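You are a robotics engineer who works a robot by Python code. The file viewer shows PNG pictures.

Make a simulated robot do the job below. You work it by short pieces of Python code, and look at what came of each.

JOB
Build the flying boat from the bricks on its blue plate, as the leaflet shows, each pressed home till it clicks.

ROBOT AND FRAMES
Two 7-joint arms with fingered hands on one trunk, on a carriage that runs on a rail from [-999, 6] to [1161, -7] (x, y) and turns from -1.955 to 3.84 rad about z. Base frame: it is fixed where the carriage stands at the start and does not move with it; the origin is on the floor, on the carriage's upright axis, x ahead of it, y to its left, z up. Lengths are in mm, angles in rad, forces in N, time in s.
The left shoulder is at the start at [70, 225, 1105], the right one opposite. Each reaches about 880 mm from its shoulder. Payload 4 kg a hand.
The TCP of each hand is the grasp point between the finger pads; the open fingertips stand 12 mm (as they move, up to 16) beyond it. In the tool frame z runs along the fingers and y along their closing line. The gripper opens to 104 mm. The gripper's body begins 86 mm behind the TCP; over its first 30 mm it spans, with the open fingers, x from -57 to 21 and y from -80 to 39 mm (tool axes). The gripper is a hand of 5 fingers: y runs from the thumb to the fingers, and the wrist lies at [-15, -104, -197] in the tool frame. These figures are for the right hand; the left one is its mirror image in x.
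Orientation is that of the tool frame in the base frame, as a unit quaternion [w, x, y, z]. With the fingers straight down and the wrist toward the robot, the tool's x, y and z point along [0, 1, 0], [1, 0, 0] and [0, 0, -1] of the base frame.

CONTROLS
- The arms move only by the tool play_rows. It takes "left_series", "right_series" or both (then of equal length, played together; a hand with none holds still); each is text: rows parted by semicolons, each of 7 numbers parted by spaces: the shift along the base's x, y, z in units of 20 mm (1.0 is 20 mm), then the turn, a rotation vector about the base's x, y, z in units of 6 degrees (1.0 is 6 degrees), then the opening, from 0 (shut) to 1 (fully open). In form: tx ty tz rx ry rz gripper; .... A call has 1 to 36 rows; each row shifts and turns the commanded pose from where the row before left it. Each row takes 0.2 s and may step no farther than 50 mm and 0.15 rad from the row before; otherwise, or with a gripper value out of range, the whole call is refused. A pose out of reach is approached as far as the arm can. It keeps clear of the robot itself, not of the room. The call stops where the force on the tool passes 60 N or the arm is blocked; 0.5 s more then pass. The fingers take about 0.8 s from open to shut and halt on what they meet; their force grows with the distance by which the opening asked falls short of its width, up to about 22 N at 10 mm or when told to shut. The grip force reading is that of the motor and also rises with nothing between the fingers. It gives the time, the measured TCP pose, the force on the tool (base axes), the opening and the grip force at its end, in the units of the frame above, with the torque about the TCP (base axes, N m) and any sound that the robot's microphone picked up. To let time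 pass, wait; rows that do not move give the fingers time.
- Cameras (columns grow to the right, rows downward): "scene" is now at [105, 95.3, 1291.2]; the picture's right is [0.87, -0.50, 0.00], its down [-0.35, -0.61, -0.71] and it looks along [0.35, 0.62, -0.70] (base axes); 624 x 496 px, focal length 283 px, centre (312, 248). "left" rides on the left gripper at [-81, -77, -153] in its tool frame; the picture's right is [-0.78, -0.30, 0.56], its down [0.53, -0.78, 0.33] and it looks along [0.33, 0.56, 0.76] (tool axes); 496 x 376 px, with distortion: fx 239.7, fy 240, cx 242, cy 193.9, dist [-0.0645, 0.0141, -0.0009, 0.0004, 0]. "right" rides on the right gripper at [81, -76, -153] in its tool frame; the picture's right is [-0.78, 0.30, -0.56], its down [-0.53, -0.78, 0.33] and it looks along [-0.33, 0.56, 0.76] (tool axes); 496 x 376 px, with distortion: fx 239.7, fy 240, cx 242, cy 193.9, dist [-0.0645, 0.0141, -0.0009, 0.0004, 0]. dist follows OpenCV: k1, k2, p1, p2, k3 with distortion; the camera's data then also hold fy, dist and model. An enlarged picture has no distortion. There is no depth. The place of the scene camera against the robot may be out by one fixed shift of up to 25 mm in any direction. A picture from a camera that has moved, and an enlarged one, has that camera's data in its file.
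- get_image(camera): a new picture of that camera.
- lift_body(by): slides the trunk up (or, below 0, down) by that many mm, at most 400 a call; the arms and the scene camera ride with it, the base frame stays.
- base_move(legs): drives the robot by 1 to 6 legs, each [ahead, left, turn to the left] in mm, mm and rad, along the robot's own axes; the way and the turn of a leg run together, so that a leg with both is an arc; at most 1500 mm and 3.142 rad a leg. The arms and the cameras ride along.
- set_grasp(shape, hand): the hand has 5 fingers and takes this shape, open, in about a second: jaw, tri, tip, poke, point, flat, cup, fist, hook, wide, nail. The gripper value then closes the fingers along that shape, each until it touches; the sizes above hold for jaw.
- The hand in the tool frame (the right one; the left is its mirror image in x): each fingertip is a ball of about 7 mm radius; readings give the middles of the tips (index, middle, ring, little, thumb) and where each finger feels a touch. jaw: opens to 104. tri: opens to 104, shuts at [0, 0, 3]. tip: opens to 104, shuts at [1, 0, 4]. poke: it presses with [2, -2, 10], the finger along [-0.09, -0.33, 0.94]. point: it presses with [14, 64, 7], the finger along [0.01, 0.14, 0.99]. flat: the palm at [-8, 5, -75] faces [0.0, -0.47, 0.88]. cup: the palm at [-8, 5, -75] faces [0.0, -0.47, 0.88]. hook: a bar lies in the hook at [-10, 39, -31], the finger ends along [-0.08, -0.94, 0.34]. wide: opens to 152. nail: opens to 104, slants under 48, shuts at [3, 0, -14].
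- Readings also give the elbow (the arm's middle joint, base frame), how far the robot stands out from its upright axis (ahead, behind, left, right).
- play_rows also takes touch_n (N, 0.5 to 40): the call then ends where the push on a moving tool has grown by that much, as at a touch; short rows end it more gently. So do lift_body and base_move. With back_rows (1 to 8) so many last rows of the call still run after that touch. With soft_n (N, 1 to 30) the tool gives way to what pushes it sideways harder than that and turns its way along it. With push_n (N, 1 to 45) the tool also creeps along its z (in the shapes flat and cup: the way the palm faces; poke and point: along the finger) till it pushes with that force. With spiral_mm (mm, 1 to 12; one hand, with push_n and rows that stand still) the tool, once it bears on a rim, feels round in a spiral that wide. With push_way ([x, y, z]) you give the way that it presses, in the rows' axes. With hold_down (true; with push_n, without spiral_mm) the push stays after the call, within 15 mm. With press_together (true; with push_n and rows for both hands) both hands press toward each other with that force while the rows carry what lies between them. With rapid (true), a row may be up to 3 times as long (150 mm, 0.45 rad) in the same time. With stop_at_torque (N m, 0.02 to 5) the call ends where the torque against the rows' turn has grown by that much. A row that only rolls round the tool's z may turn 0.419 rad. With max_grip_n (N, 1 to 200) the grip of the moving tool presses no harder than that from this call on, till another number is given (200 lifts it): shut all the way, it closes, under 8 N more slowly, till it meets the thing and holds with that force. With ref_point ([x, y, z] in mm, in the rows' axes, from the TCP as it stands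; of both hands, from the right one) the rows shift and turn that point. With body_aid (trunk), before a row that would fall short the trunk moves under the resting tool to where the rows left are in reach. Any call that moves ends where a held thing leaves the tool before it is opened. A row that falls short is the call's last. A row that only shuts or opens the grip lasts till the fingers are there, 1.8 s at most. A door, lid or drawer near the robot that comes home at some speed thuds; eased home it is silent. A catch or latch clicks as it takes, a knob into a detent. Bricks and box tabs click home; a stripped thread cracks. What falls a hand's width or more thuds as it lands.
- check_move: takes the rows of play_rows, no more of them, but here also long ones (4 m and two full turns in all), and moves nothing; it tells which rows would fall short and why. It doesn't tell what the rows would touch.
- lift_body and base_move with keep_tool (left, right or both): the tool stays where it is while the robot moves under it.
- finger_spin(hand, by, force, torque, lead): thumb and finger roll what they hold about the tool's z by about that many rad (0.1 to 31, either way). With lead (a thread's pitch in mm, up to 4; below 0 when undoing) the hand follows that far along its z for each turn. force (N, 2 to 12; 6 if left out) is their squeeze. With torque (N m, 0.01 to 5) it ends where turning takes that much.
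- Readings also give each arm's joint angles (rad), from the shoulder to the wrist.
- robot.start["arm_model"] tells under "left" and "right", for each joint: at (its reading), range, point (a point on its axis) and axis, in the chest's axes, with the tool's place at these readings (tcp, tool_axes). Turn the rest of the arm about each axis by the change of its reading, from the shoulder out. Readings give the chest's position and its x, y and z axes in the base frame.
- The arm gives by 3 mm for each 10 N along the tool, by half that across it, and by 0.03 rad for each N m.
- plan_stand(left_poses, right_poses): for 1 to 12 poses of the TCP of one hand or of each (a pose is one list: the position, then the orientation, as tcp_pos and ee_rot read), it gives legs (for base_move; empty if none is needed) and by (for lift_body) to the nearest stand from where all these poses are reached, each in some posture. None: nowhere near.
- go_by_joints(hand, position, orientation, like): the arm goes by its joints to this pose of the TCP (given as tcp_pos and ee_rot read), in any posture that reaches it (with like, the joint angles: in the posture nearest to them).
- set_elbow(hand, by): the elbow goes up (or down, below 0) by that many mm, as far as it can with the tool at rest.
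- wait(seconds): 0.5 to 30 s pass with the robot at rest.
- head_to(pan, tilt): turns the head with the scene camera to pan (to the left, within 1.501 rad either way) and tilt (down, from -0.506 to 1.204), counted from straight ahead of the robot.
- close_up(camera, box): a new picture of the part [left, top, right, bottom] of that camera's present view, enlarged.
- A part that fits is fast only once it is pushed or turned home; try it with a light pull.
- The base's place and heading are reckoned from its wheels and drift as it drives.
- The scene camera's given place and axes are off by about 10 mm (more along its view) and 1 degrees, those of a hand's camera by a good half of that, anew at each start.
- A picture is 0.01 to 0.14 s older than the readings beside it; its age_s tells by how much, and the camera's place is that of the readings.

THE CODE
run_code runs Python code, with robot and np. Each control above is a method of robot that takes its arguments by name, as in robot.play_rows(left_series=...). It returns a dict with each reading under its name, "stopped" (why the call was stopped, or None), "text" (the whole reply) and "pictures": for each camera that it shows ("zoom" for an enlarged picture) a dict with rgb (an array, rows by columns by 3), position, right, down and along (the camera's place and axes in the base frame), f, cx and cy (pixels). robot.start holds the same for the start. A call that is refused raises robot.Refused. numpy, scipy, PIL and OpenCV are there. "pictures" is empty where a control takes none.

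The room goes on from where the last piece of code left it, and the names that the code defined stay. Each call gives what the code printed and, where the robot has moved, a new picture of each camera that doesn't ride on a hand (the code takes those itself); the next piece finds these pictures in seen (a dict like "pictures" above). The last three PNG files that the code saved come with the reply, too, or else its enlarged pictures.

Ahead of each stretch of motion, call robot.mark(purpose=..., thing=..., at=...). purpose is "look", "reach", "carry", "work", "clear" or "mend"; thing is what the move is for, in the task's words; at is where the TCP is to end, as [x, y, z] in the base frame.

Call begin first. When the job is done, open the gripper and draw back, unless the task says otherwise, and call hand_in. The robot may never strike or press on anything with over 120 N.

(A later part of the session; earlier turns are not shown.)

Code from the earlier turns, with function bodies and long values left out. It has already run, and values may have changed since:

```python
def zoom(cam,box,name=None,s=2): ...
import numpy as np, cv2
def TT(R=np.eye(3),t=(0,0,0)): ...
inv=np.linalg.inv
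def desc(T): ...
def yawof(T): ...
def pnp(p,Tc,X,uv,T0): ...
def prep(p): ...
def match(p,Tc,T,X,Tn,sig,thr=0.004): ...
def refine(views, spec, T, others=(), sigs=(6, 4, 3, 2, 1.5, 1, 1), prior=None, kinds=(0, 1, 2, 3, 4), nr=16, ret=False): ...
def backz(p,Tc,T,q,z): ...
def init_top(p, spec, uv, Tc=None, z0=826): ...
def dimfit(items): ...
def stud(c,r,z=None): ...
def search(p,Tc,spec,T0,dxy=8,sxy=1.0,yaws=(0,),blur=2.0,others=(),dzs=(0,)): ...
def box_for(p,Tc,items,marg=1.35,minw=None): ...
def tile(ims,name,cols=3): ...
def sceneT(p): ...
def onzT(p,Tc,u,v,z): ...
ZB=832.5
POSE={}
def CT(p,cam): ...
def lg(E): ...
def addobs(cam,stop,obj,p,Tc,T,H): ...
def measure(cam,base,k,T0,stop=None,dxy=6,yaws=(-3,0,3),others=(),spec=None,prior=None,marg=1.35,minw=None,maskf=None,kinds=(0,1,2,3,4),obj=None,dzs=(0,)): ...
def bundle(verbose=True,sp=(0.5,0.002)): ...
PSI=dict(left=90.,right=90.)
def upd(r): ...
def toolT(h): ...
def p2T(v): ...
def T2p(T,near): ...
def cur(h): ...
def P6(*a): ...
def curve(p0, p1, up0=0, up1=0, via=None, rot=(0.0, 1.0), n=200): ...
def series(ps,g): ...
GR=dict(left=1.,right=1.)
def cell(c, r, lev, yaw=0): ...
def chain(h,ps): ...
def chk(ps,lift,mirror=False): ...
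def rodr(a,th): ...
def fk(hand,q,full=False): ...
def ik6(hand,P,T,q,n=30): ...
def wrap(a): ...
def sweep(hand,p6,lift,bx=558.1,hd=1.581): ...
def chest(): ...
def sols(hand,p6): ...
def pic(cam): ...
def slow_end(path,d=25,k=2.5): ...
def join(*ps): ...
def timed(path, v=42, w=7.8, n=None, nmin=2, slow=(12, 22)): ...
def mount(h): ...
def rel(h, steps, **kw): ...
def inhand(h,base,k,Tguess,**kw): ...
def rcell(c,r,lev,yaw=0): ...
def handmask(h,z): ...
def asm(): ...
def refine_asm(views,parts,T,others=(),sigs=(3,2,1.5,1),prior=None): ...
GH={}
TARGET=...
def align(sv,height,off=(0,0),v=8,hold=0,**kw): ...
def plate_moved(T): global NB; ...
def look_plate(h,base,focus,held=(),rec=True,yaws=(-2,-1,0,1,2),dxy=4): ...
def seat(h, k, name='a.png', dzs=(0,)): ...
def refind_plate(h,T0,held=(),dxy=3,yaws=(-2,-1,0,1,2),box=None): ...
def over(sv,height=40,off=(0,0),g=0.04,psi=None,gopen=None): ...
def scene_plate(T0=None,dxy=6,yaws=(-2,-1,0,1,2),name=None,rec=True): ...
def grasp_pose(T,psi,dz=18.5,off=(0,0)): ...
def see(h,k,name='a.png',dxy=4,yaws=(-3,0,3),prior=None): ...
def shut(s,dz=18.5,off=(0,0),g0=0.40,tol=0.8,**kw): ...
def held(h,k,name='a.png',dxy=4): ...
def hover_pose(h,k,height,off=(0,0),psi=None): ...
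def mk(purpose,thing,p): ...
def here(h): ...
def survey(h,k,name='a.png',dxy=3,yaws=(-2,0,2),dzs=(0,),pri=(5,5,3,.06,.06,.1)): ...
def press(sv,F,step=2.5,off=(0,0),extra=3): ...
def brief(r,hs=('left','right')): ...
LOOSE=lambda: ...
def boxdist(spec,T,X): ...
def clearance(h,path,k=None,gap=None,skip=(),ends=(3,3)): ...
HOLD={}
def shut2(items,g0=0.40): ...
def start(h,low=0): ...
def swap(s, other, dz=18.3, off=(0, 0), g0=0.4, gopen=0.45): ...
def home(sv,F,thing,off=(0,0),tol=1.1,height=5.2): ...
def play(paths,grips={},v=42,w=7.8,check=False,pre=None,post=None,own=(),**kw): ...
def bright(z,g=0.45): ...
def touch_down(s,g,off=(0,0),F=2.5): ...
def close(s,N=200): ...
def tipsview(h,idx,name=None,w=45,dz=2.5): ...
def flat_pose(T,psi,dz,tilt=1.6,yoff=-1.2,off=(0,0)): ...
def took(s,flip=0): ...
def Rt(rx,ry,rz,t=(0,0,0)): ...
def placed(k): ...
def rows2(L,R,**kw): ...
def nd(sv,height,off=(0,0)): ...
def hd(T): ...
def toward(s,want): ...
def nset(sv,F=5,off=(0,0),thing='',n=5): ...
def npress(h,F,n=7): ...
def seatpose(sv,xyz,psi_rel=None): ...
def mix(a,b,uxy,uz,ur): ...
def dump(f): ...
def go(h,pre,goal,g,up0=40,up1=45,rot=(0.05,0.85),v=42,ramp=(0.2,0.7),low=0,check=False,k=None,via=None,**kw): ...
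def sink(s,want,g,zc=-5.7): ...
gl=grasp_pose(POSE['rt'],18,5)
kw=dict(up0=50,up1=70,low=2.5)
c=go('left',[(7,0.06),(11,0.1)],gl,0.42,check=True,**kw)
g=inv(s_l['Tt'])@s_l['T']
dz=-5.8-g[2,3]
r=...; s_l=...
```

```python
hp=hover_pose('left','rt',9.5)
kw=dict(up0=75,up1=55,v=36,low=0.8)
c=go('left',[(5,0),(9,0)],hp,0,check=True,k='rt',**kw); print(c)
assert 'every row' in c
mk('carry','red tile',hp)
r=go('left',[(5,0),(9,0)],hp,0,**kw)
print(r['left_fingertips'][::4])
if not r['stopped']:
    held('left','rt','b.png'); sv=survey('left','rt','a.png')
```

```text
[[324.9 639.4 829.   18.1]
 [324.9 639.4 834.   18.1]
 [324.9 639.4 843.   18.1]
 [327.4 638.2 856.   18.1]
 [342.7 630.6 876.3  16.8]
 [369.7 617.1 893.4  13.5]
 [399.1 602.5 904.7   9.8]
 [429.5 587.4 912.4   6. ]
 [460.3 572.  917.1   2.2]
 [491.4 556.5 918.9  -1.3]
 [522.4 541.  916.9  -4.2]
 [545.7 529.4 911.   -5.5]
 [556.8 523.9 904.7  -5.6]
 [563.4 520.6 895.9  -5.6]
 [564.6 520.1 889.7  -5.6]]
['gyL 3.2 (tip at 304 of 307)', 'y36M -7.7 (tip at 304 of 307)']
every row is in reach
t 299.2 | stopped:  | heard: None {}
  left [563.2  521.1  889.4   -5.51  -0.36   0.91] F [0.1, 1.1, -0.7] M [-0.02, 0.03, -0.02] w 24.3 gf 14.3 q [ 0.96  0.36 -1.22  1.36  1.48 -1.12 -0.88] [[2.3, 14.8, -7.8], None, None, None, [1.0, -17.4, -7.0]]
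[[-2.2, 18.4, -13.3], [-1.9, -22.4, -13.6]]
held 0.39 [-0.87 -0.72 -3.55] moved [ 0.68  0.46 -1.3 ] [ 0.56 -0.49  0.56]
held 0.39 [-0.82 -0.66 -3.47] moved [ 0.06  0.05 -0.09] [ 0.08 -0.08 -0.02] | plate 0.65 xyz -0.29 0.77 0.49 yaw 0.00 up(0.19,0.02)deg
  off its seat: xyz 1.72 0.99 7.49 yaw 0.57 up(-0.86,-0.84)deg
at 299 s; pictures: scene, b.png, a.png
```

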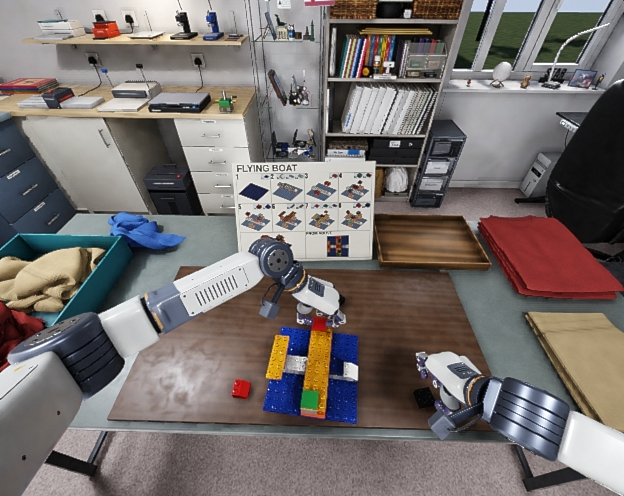

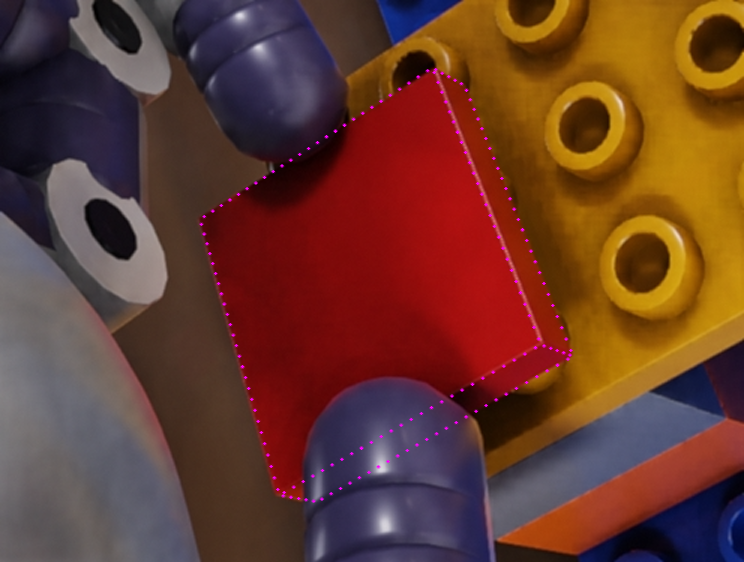

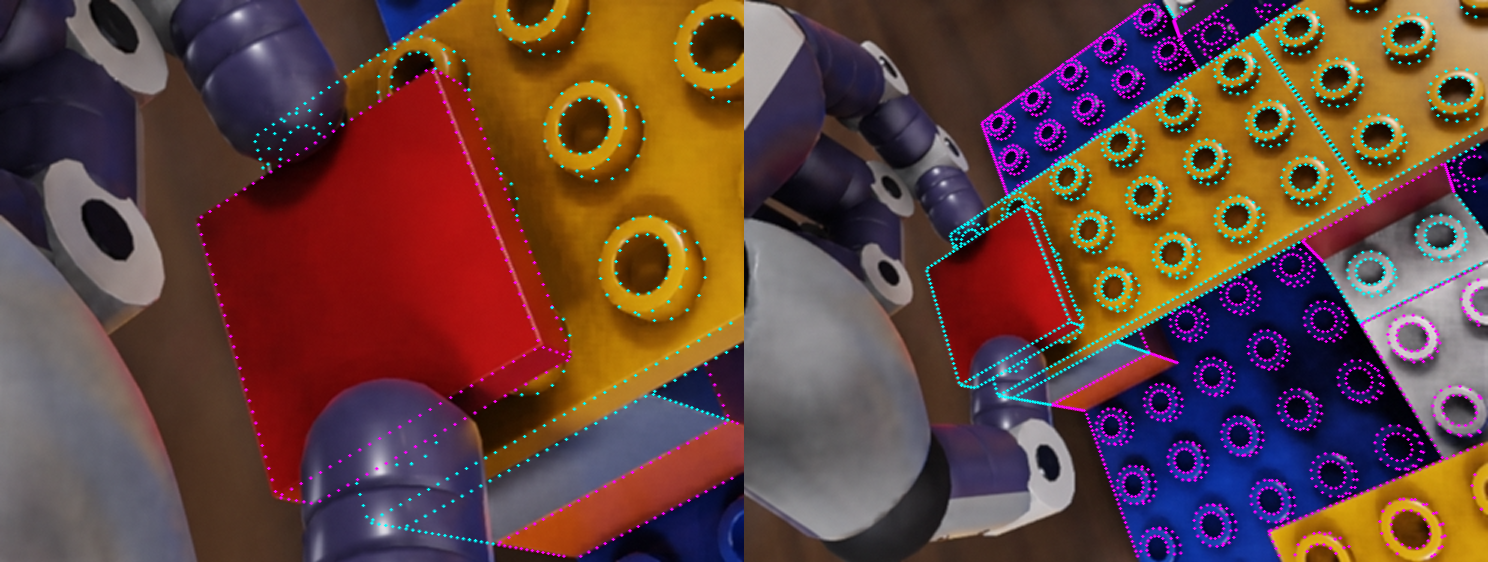

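```python
r=align(sv,4.3,off=(0.5,0.5))
sv=survey('left','rt','b.png')
E=sv['E']
if np.hypot(E[0,3]-.5,E[1,3]-.5)<1.6 and abs(yawof(E))<1.5:
    robot.mark(purpose='work',thing='red tile',at=[562,519,881])
    r=nset(sv,5,off=(0.5,0.5),n=6)
    print(r['left_fingertips'][::4])
    sv=survey('left','rt','a.png')
```

```text
align by [-1.33 -0.41 -3.2  -0.57 -0.73  0.95]
t 300.0 | stopped:  | heard: None {}
  left [561.7  521.1  886.1   -6.16  -0.95   1.92] F [0.1, -0.2, -0.6] M [-0.01, 0.0, 0.0] w 24.3 gf 14.0 q [ 0.97  0.35 -1.23  1.34  1.48 -1.14 -0.89] [[2.5, 15.4, -7.7], None, None, None, [0.3, -16.7, -6.9]]
held 0.40 [-0.88 -0.71 -3.56] moved [-0.04 -0.06  0.09] [-0.04  0.01 -0.05] | plate 0.65 xyz -1.44 -1.32 1.61 yaw 0.01 up(0.29,0.02)deg
  off its seat: xyz -0.11 0.31 4.08 yaw -0.09 up(0.01,0.06)deg
nset [ 0.63  0.13 -0.  ] 0.09022126242770384
t 302.0 | stopped: stopped in row 8 (left hand): the force on the tool changed by as much as was asked; the c | heard: None {}
  left [564.5  520.8  884.1   -6.    -0.95   1.92] F [0.3, 0.7, 0.0] M [-0.01, 0.01, 0.05] w 24.6 gf 13.5 q [ 0.97  0.35 -1.23  1.34  1.48 -1.13 -0.9 ] [[1.8, 15.3, -8.1], None, None, None, [1.8, -17.2, -7.7]]
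[[-2.2, 18.4, -13.3], [-1.9, -22.4, -13.6]]
held 0.39 [-0.47 -0.41 -3.27] moved [ 0.29  0.41 -0.3 ] [ 0.3   0.49 -0.45] | plate 0.65 xyz -1.52 -0.15 0.54 yaw 0.05 up(0.22,0.01)deg
  off its seat: xyz 1.07 0.95 1.25 yaw -0.37 up(0.62,-0.29)deg
at 302 s; pictures: scene, b.png, a.png
```

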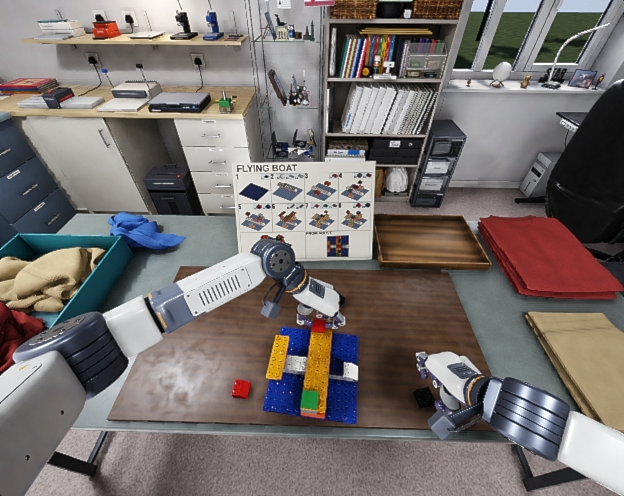

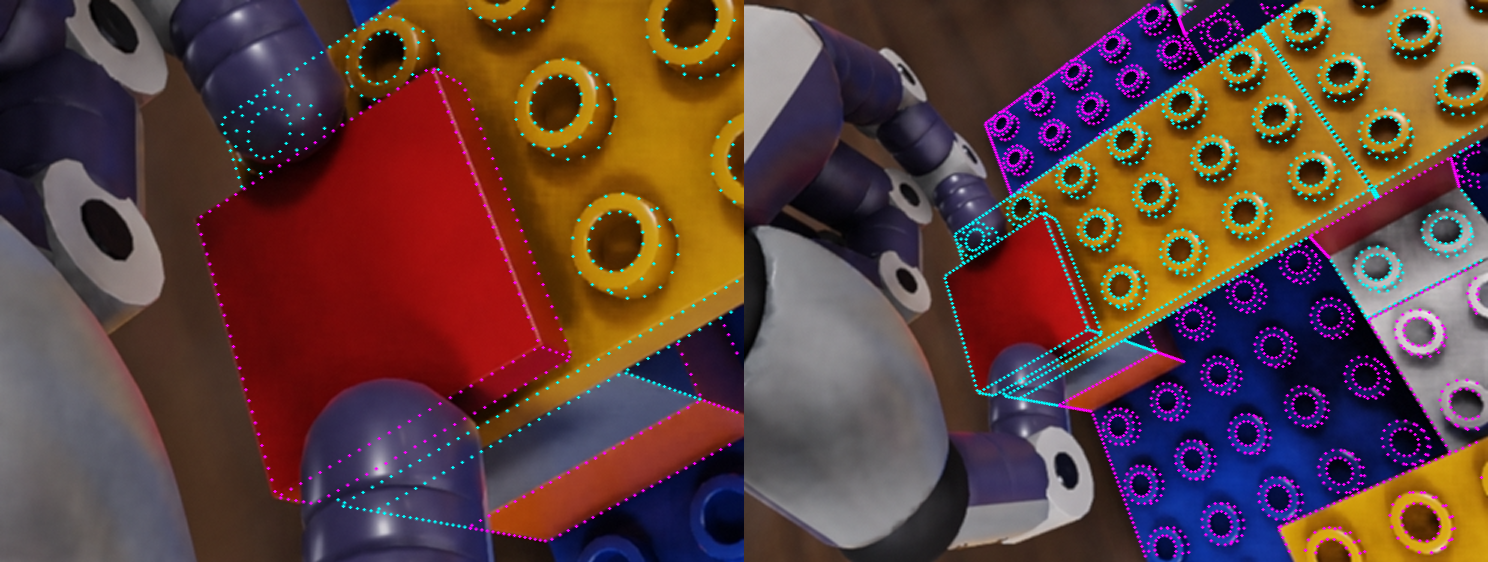

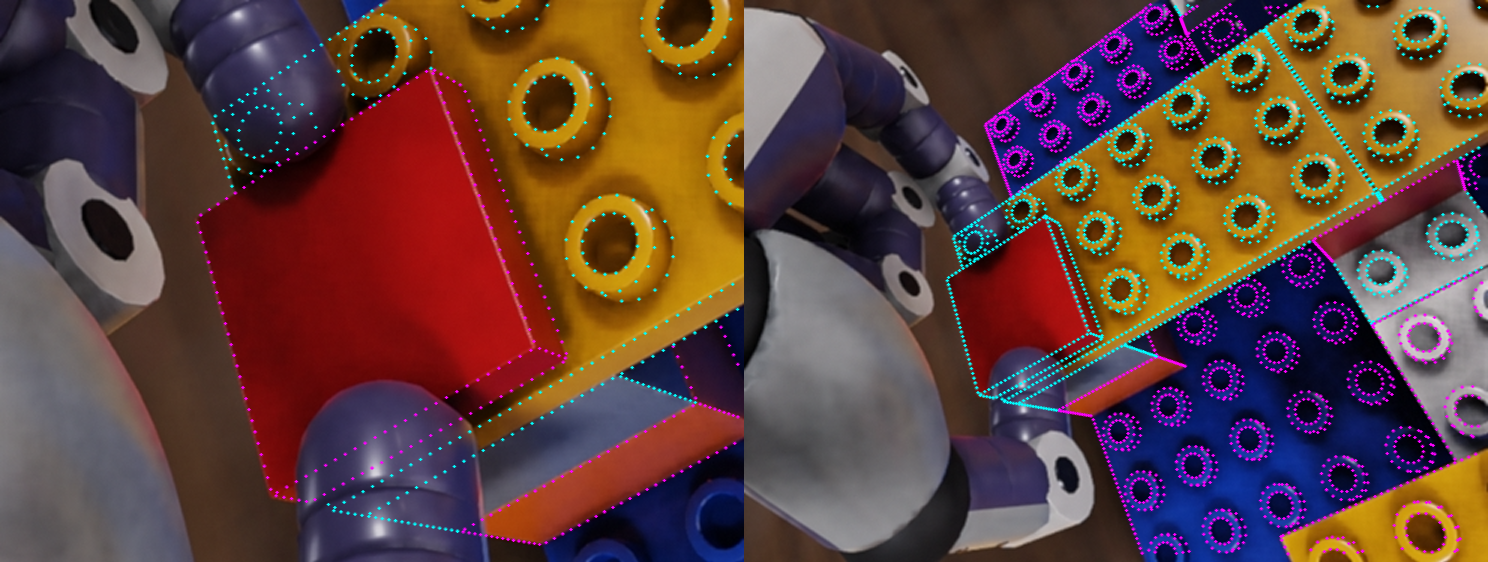

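```python
r=npress('left',22,n=10)
print(r['left_fingertips'][::4])
sv=survey('left','rt','a.png',dzs=(0,-2))
```

```text
t 304.6 | stopped: stopped in row 10 (left hand): the force on the tool changed by as much as was asked; the  | heard: None {}
  left [565.3  522.6  881.4   -5.84  -1.21   1.68] F [0.4, 1.1, 2.5] M [-0.03, -0.04, 0.17] w 23.4 gf 22.0 q [ 0.96  0.35 -1.22  1.32  1.48 -1.13 -0.91] [[-7.5, 13.7, -7.1], None, None, None, [-5.5, -18.0, -6.9]]
[[-7.4, 18.4, -12.7], [-3.9, -23.3, -13.6]]
  plate has moved [-4.96 -1.73  0.94] -2.7550323158836467
held 0.45 [-3.71 -0.99 -2.72] moved [-0.56 -3.26 -0.46] [-1.12 -1.64 -3.44] | plate 0.64 xyz 0.00 0.00 0.94 yaw 0.00 up(0.15,0.00)deg
  off its seat: xyz 1.27 1.15 -1.74 yaw -0.79 up(-1.35,0.97)deg
at 305 s; pictures: scene, a.png
```

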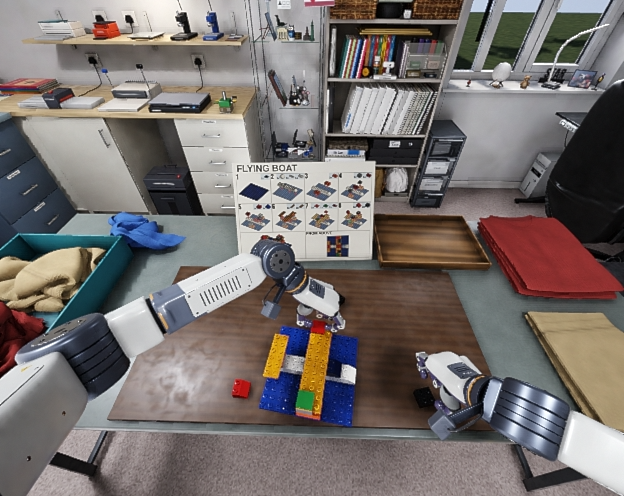

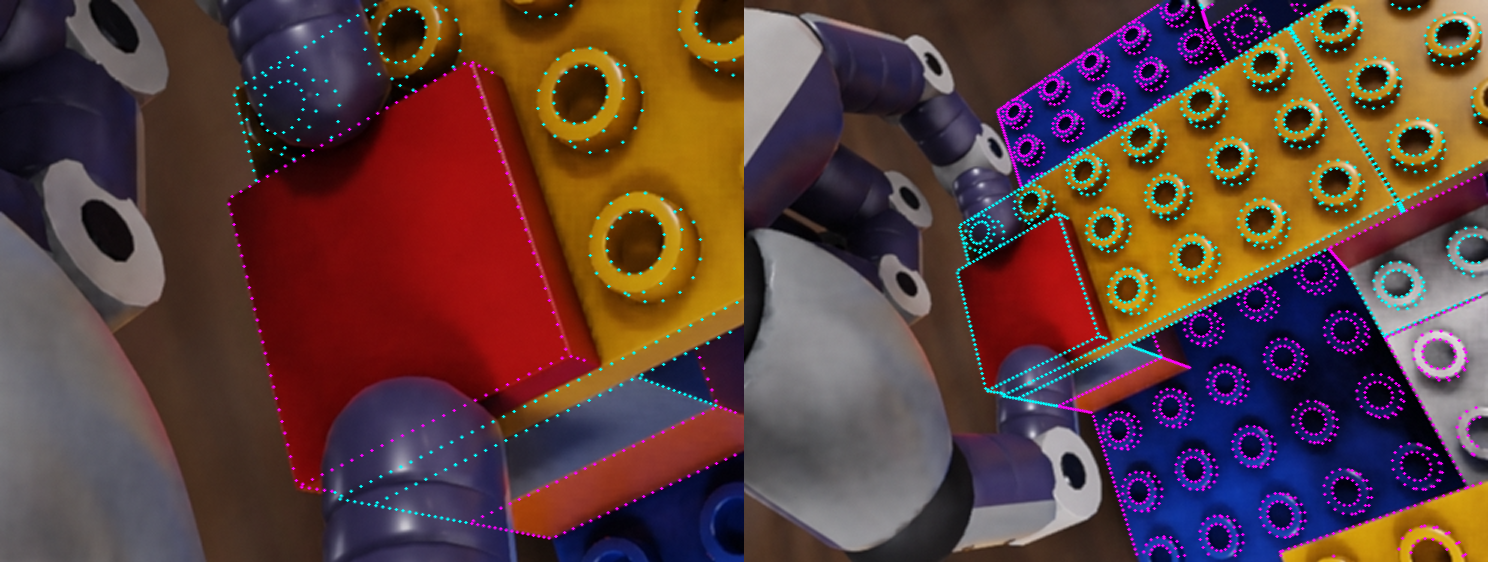

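```python
def ntop(sv,xyz,F,gopen,thing,low=1.3,n=10):
    h=sv['h']; HOLD[h]=None
    a=T2p(sv['Tt'],PSI[h]); a[2]-=low
    b=seatpose(sv,xyz)
    ps=[a,mix(a,b,0,0.12,0),mix(a,b,0,0.35,0),mix(a,b,0.3,0.85,0.3),mix(a,b,0.8,1.0,0.8),b,b]
    robot.mark(purpose='work',thing=thing,at=[float(v) for v in b[:3]])
    r=robot.play_rows(**{h+'_series':series(ps,[gopen-0.02,gopen,gopen,0.2,0.06,0.06])},max_grip_n=200); upd(r); GR[h]=0.06; brief(r,(h,))
    print(r[h+'_fingertips'][::4]); return r
r=ntop(sv,(0,2.5,3.5),18,0.35,'red tile')
ss=seat('left','rt','b.png',dzs=(0,1.5))
if not r['stopped'] and ss['E'][2,3]<1.5:
    r=rel('left',[(0,0,-2.5,0.06)]*2+[(0,0,-2.2,0.06)]*9,touch_n=18)
    print(r['left_fingertips'][::4])
    ss=seat('left','rt','a.png',dzs=(0,))
```

```text
t 306.4 | stopped:  | heard: None {}
  left [561.2  517.5  888.7   -6.    -0.23   0.26] F [-0.2, -0.1, -0.1] M [0.03, -0.01, 0.01] w 9.3 gf 5.1 q [ 0.95  0.38 -1.21  1.38  1.48 -1.12 -0.91] 
[[-3.3, 10.6, -14.3], [-3.1, -12.5, -14.7]]
piece 0.41 plate 0.64 xyz -0.27 -0.57 1.09 yaw -0.06 up(0.14,0.08)deg
  off its seat: xyz 0.84 0.78 -1.08 yaw -0.19 up(-0.63,-0.07)deg
  tool over seat [-0.87  1.44  2.64]
t 308.9 | stopped: stopped in row 10 (left hand): the force on the tool changed by as much as was asked; the  | heard: click {}
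  left [564.5  518.9  884.2   -6.08  -0.03  -0.49] F [-1.6, 1.5, 4.6] M [-0.03, -0.04, -0.04] w 5.4 gf 0.0 q [ 0.94  0.37 -1.2   1.36  1.48 -1.11 -0.92] [[-6.8, 6.6, -6.3], None, None, None, [-0.7, -8.2, -5.9]]
[[-3.3, 9.2, -13.2], [-3.4, -12.6, -13.8]]
piece 0.41 plate 0.65 xyz -0.30 -1.50 1.61 yaw -0.21 up(0.16,0.19)deg
  off its seat: xyz 0.83 0.87 -1.40 yaw -0.05 up(0.66,-0.32)deg
  tool over seat [ 2.52  2.8  -2.29]
at 309 s; pictures: scene, b.png, a.png
```

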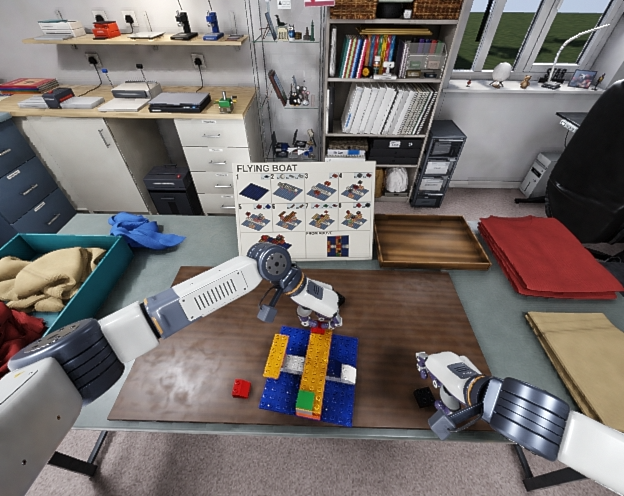

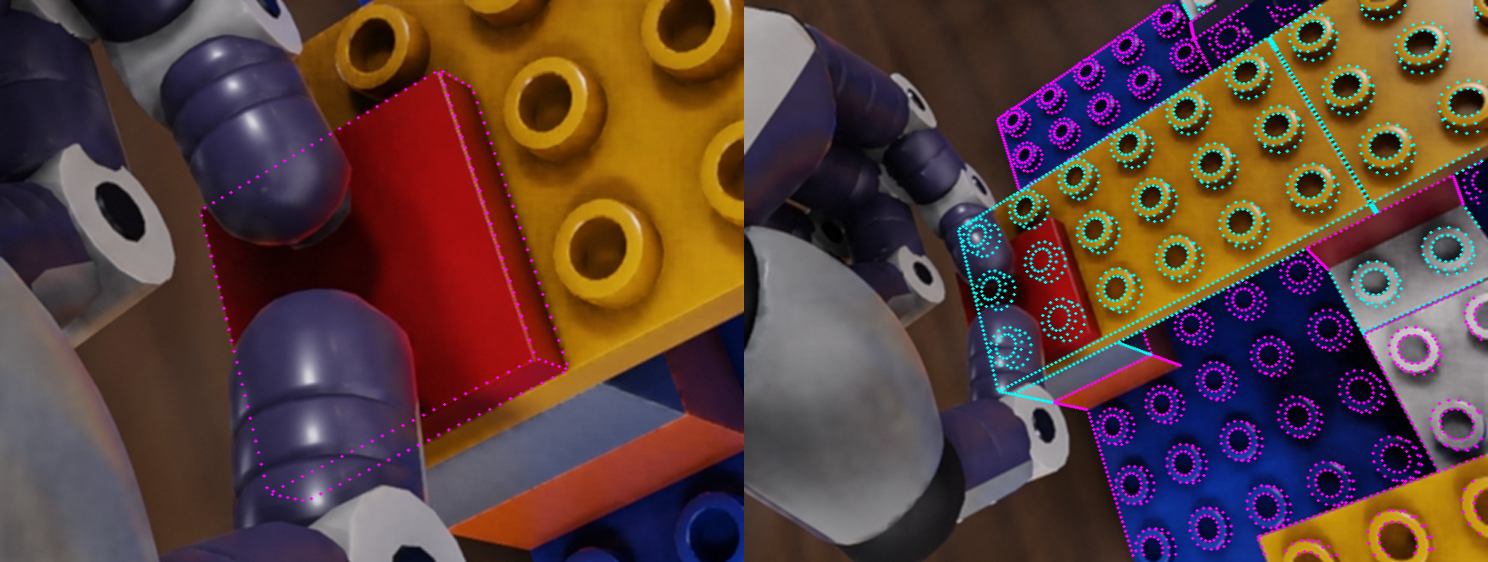

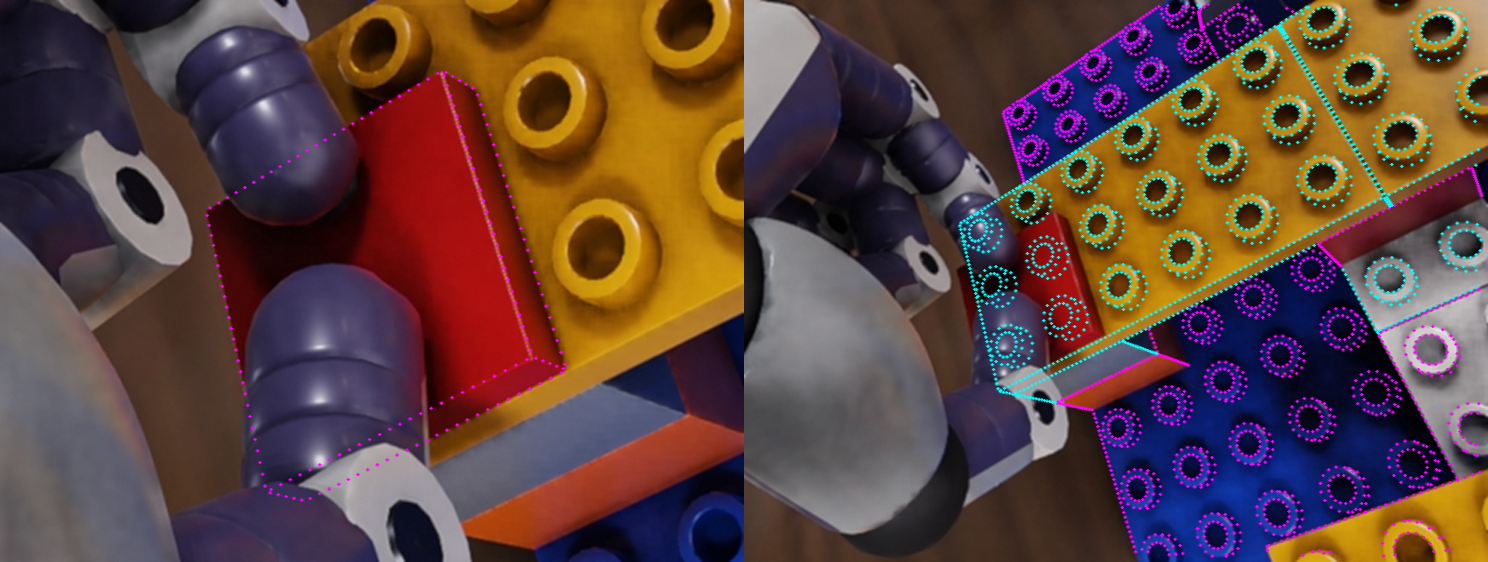

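```python
placed('rt')
S=pic('scene')
z=zoom('scene',[0,220,160,430],'a.png',2)
print(z['f'],z['cx'],z['cy'],z['rgb'].shape)
```

```text
668.7 736.9 66.1 (496, 624, 3)
at 309 s; pictures: a.png
```

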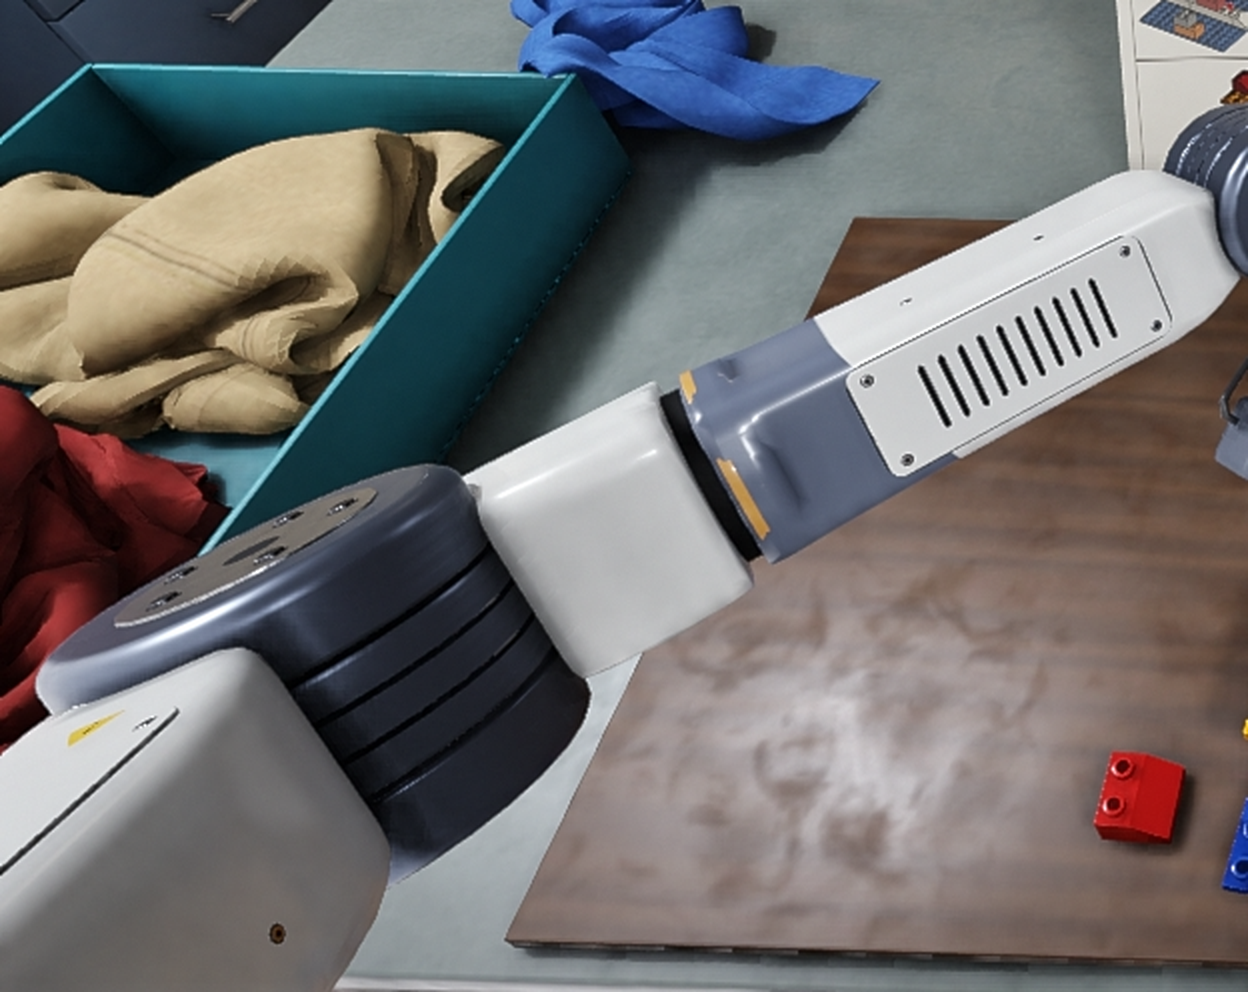

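```python
Tc=CT(z,'scene')
def px2z(p,Tc,u,v,Z):
    d=Tc[:3,:3]@np.array([(u-p['cx'])/p['f'],(v-p['cy'])/p['f'],1]); o=Tc[:3,3]
    return o+d*(Z-o[2])/d[2]
b0=px2z(z,Tc,631/2,163/2,ZT); b1=px2z(z,Tc,440/2,463/2,ZT)
print('bottom',b0,b1,'board corner',px2z(z,Tc,507/2,940/2,ZB),px2z(z,Tc,855/2,218/2,ZB))
for H_ in (80,90,100,110,120):
    print(H_,px2z(z,Tc,574/2,75/2,ZT+H_),px2z(z,Tc,205/2,552/2,ZT+H_))
```

```text
bottom [-43.89 806.57 821.73] [-38.61 568.55 821.73] board corner [135.89 330.71 833.94] [136.94 748.38 833.94]
80 [-46.95 808.02 901.73] [-49.6  470.12 901.73]
90 [-36.63 796.99 911.73] [-39.24 464.91 911.73]
100 [-26.31 785.96 921.73] [-28.87 459.71 921.73]
110 [-15.99 774.93 931.73] [-18.5  454.5  931.73]
120 [ -5.67 763.9  941.73] [ -8.14 449.29 941.73]
at 309 s; pictures: none, as the robot has not moved
```

```python
gl=grasp_pose(POSE['rp'],94,8)
kw=dict(up0=55,up1=85,low=2.3,rot=(0.05,0.8))
c=go('left',[(6,0.11),(11,0.16)],gl,0.42,check=True,**kw); print(c)
assert 'every row' in c
mk('reach','red 2x3 plate',gl)
r=go('left',[(6,0.11),(11,0.16)],gl,0.42,**kw)
print(r['left_fingertips'][::4])
if not r['stopped']:
    s_l=see('left','rp','a.png')
    scene_plate(); print(desc(POSE['BP']))
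    z=zoom('scene',[255,315,365,425],'c.png',2)
```

```text
[[564.7 518.2 881.8  -6.1]
 [564.7 518.2 887.8  -6.1]
 [564.7 518.2 898.8  -6.1]
 [555.3 516.8 910.1  -5.6]
 [528.2 512.5 918.2  -0.2]
 [498.1 507.7 922.    7.3]
 [469.6 503.2 923.7  14.8]
 [441.4 498.8 924.3  22.3]
 [413.4 494.3 924.   29.8]
 [385.  489.9 923.   37.3]
 [356.2 485.3 921.4  44.9]
 [326.7 480.6 919.2  52.4]
 [296.2 475.8 916.3  59.9]
 [264.2 470.8 912.5  67.4]
 [230.1 465.4 907.7  74.9]
 [192.3 459.4 901.3  82.4]
 [153.2 453.2 893.   88.8]
 [114.6 447.1 882.6  93. ]
 [ 77.3 441.2 868.7  93.9]
 [ 54.  437.6 855.4  93.9]
 [ 43.8 436.  846.   93.9]
 [ 38.2 435.1 836.   93.9]
 [ 37.2 434.9 829.7  93.9]]
['y36M 5.5 (tip at 3 of 566)', 'rt 10.1 (tip at 3 of 566)', 'rp 10.8 (tip at 562 of 566)']
every row is in reach
t 313.6 | stopped:  | heard: None {}
  left [ 37.1  436.9  827.4   93.78  -0.12   0.11] F [0.5, 0.1, -0.1] M [0.02, -0.02, -0.04] w 42.5 gf 0.0 q [ 0.24  1.44 -0.94  1.64  0.8  -0.31  0.76] 
[[-1.2, 28.0, -12.9], [-1.4, -30.3, -14.8]]
seen 0.39 rp xyz 36.37 435.43 822.08 yaw 4.07 up(0.15,0.14)deg | in tool [-0.63  0.08  6.06] psi-yaw 89.78
scene: plate xyz 549.23 436.23 834.99 yaw -8.96 up(0.08,0.11)deg 0.68
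xyz 549.47 438.17 833.94 yaw -8.87 up(0.00,-0.00)deg
at 314 s; pictures: scene, a.png, c.png
```

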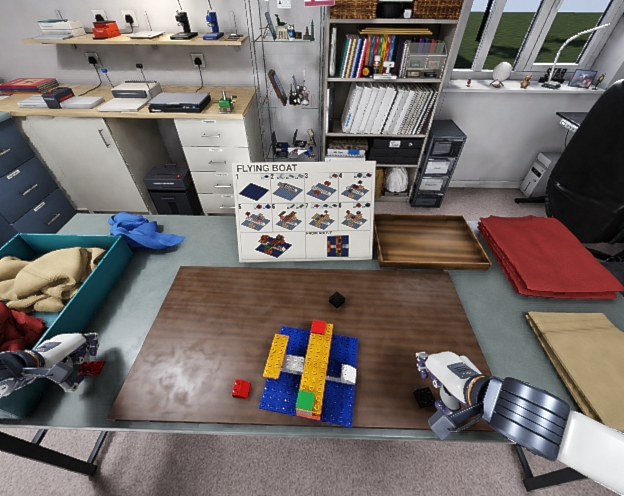

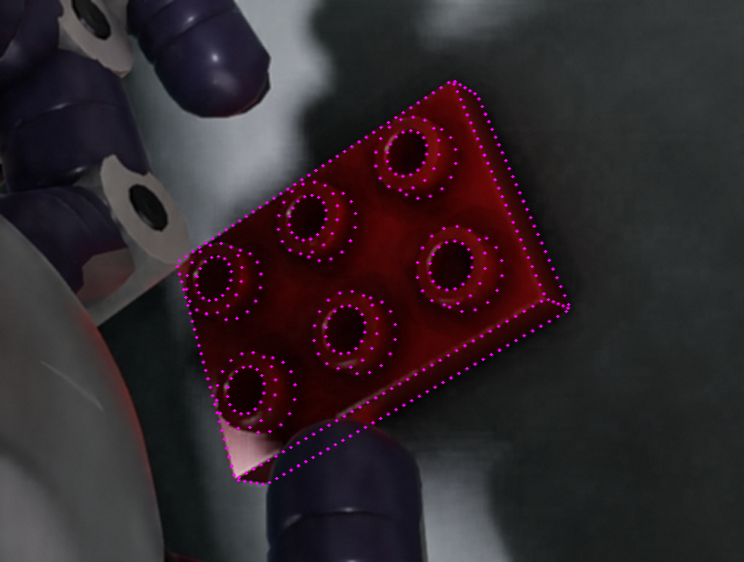

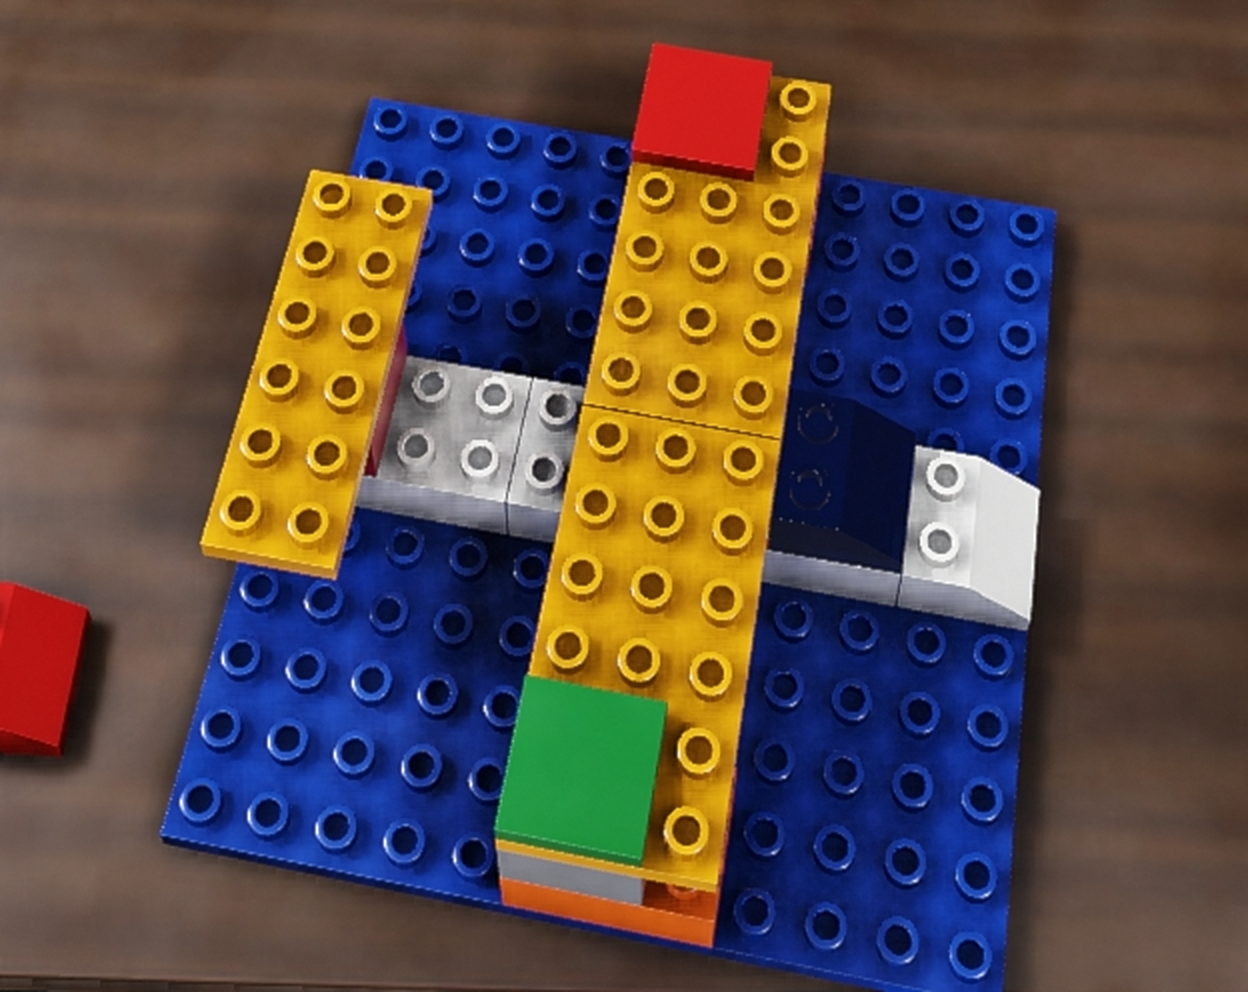

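```python
r=sink(s_l,(0.8,-0.7),0.38,zc=-5.9)
s_l=see('left','rp','b.png')
g=inv(s_l['Tt'])@s_l['T']
dz=-5.9-g[2,3]
print(g[:3,3],dz)
if abs(dz)<2.5 and abs(g[1,3]+0.5)<2.5:
    r=rel('left',([(0,0,dz,0.38)] if abs(dz)>0.5 else [])+[(0,0,0,0)],max_grip_n=14)
    print(r['left_fingertips'][::4])
    s_l=see('left','rp','a.png'); took(s_l,0); print(hover_pose('left','rp',9))
```

```text
sink [1.37 0.87] 0.21713255446883295 -11.961535437101839
t 314.6 | stopped:  | heard: None {}
  left [ 37.8  436.2  815.9   94.36  -0.23   0.11] F [0.1, -0.2, 0.4] M [0.0, -0.01, 0.04] w 39.6 gf 0.1 q [ 0.23  1.41 -0.94  1.61  0.75 -0.32  0.79] 
seen 0.32 rp xyz 37.36 435.95 821.34 yaw 3.89 up(0.25,-0.05)deg | in tool [ 0.85 -0.57 -5.9 ] psi-yaw 90.53
[ 0.85 -0.57 -5.9 ] 0.0010394876992219082
t 316.2 | stopped:  | heard: None {}
  left [ 38.2  437.4  815.6   94.24  -0.23  -0.01] F [-0.5, 0.1, 2.6] M [-0.02, -0.04, -0.04] w 25.5 gf 14.7 q [ 0.23  1.41 -0.94  1.62  0.75 -0.32  0.79] [[0.5, 15.2, -8.2], None, None, None, [1.0, -17.1, -7.4]]
[[-1.6, 19.6, -13.6], [-1.9, -22.0, -14.6]]
seen 0.29 rp xyz 38.47 433.58 823.03 yaw 4.01 up(0.16,0.01)deg | in tool [ 0.95 -1.07 -5.16] psi-yaw 90.26
[558.47 437.84 888.88  81.39  -0.18   0.01]
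at 316 s; pictures: scene, b.png, a.png
```

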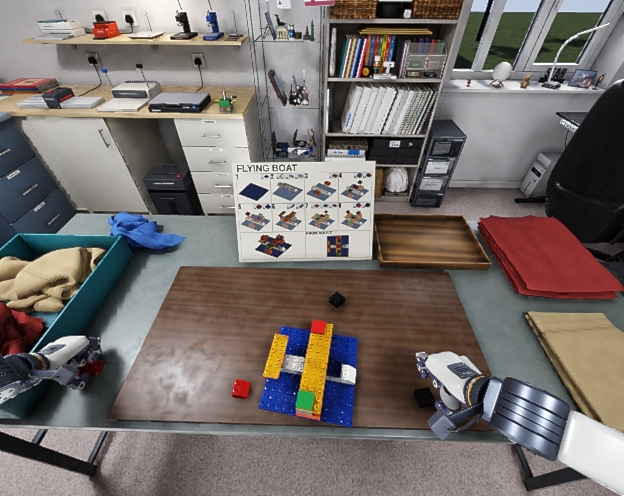

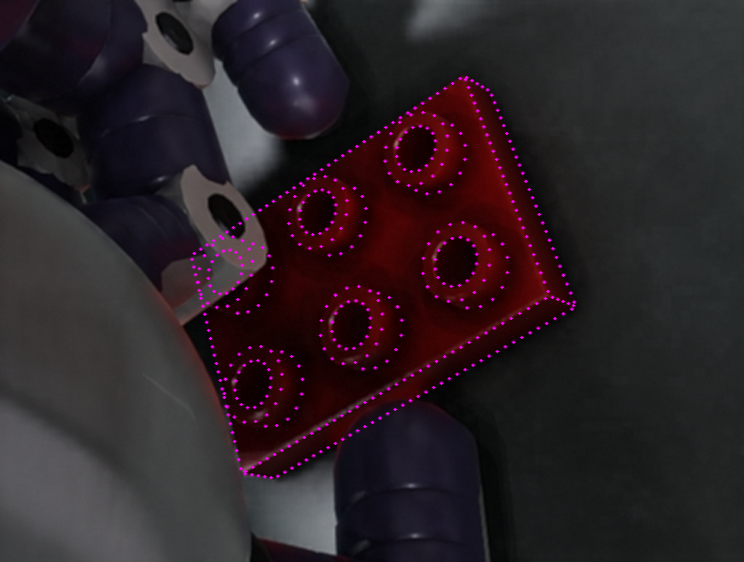

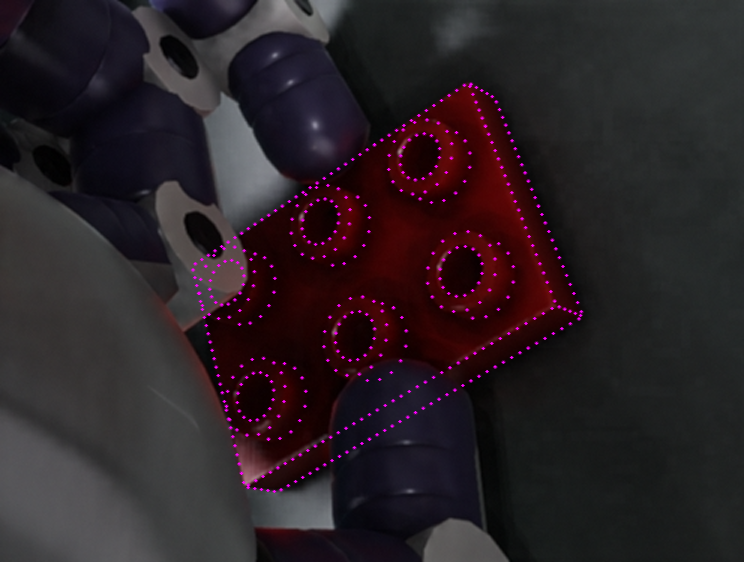

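```python
hp=hover_pose('left','rp',9.5)
kw=dict(up0=90,up1=65,v=40,low=1.0)
c=go('left',[(5,0),(9,0)],hp,0,check=True,k='rp',**kw); print(c)
assert 'every row' in c
mk('carry','red 2x3 plate',hp)
r=go('left',[(5,0),(9,0)],hp,0,**kw)
print(r['left_fingertips'][::4])
if not r['stopped']:
    held('left','rp','b.png'); sv=survey('left','rp','a.png')
```

```text
[[ 39.3 434.7 816.9  94.3]
 [ 39.3 434.7 821.9  94.3]
 [ 39.3 434.7 830.9  94.3]
 [ 43.5 434.7 844.6  94.3]
 [ 65.  434.9 864.   93.9]
 [ 99.3 435.1 880.   92.9]
 [135.5 435.3 891.4  91.8]
 [172.4 435.5 900.2  90.6]
 [209.7 435.7 907.1  89.4]
 [247.2 436.  912.6  88.2]
 [284.9 436.2 916.9  87.1]
 [322.7 436.4 920.1  85.9]
 [360.5 436.6 922.3  84.8]
 [398.4 436.9 923.2  83.8]
 [436.4 437.1 922.8  82.8]
 [474.2 437.3 920.6  82. ]
 [511.7 437.6 915.6  81.5]
 [536.6 437.7 909.1  81.4]
 [548.8 437.8 903.3  81.4]
 [556.8 437.8 895.4  81.4]
 [558.5 437.8 889.4  81.4]]
['r23 1.9 (tip at 551 of 555)', 'y36M -4.5 (tip at 551 of 555)', 'y36L -7.4 (tip at 551 of 555)']
every row is in reach
t 320.7 | stopped:  | heard: None {}
  left [554.8  439.2  887.7   81.4   -0.15  -0.45] F [-0.1, -1.0, -0.9] M [0.01, 0.02, 0.0] w 25.0 gf 14.5 q [ 0.59  0.38 -1.2   2.    0.12 -1.54  1.11] [[2.3, 14.4, -6.9], None, None, None, [1.9, -17.0, -7.4]]
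[[-2.0, 19.2, -12.7], [-1.8, -22.6, -14.0]]
held 0.38 [ 1.35 -1.47 -4.94] moved [-0.4  -0.4  -0.22] [ 0.4   6.3  -0.27]
held 0.38 [ 1.39 -1.45 -4.95] moved [-0.04  0.02  0.01] [-0.05  0.15  0.03] | plate 0.57 xyz -0.16 -2.14 2.46 yaw -0.13 up(-0.06,0.28)deg
  off its seat: xyz -3.79 1.54 7.44 yaw -0.14 up(6.13,-0.63)deg
at 321 s; pictures: scene, b.png, a.png
```

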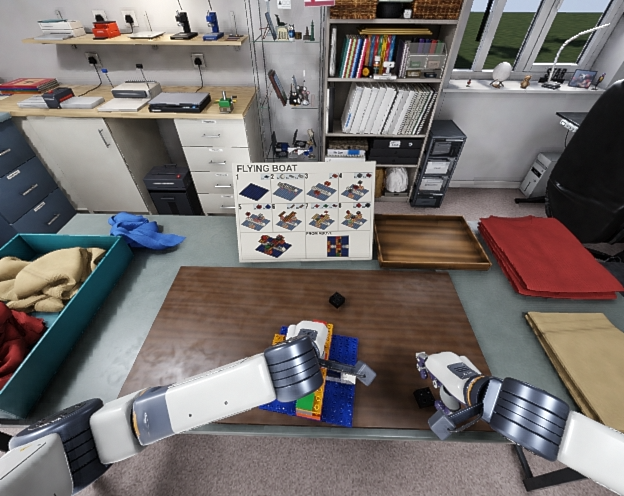

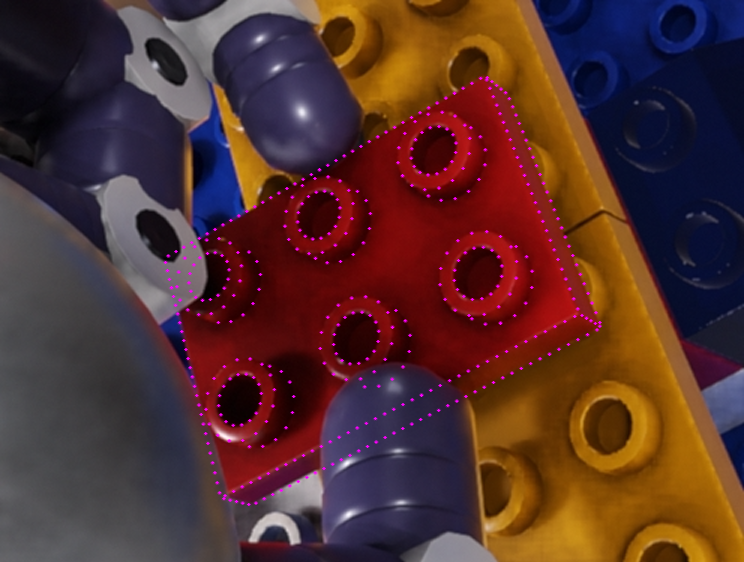

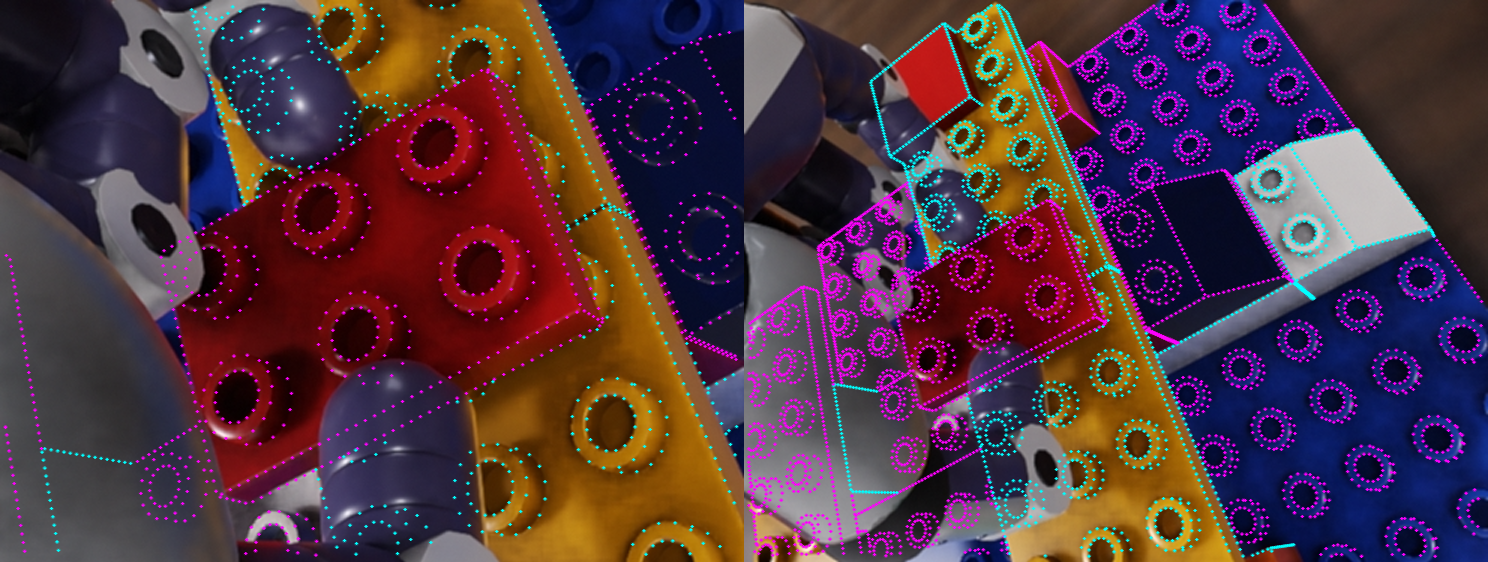

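```python
for j in robot.start['arm_model']['left']['joints'] if 'joints' in robot.start['arm_model']['left'] else []: print(j['range'])
print(robot.start['arm_model']['left'].keys() if isinstance(robot.start['arm_model']['left'],dict) else robot.start['arm_model']['left'])
a=T2p(sv['Tt'],PSI['left']); b=T2p(sv['Tp']@TARGET['rp']@TT(0,0,5.3)@inv(GH['left']),PSI['left'])
b2=b.copy(); b2[2]-=12
print(a,b)
print(robot.check_move(left_series=series([a,(a+b)/2,b,b2],0))['text'][:600])
```

```text
dict_keys(['at', 'range', 'point', 'axis', 'slides', 'tcp', 'tool_axes'])
Traceback (most recent call last):
  File "code165", line 4, in <module>
    a=T2p(sv['Tt'],PSI['left']); b=T2p(sv['Tp']@TARGET['rp']@TT(0,0,5.3)@inv(GH['left']),PSI['left'])
                                                             ~~^^^^^^^^^
TypeError: TT() takes from 0 to 2 positional arguments but 3 were given
at 321 s; pictures: none, as the robot has not moved
```

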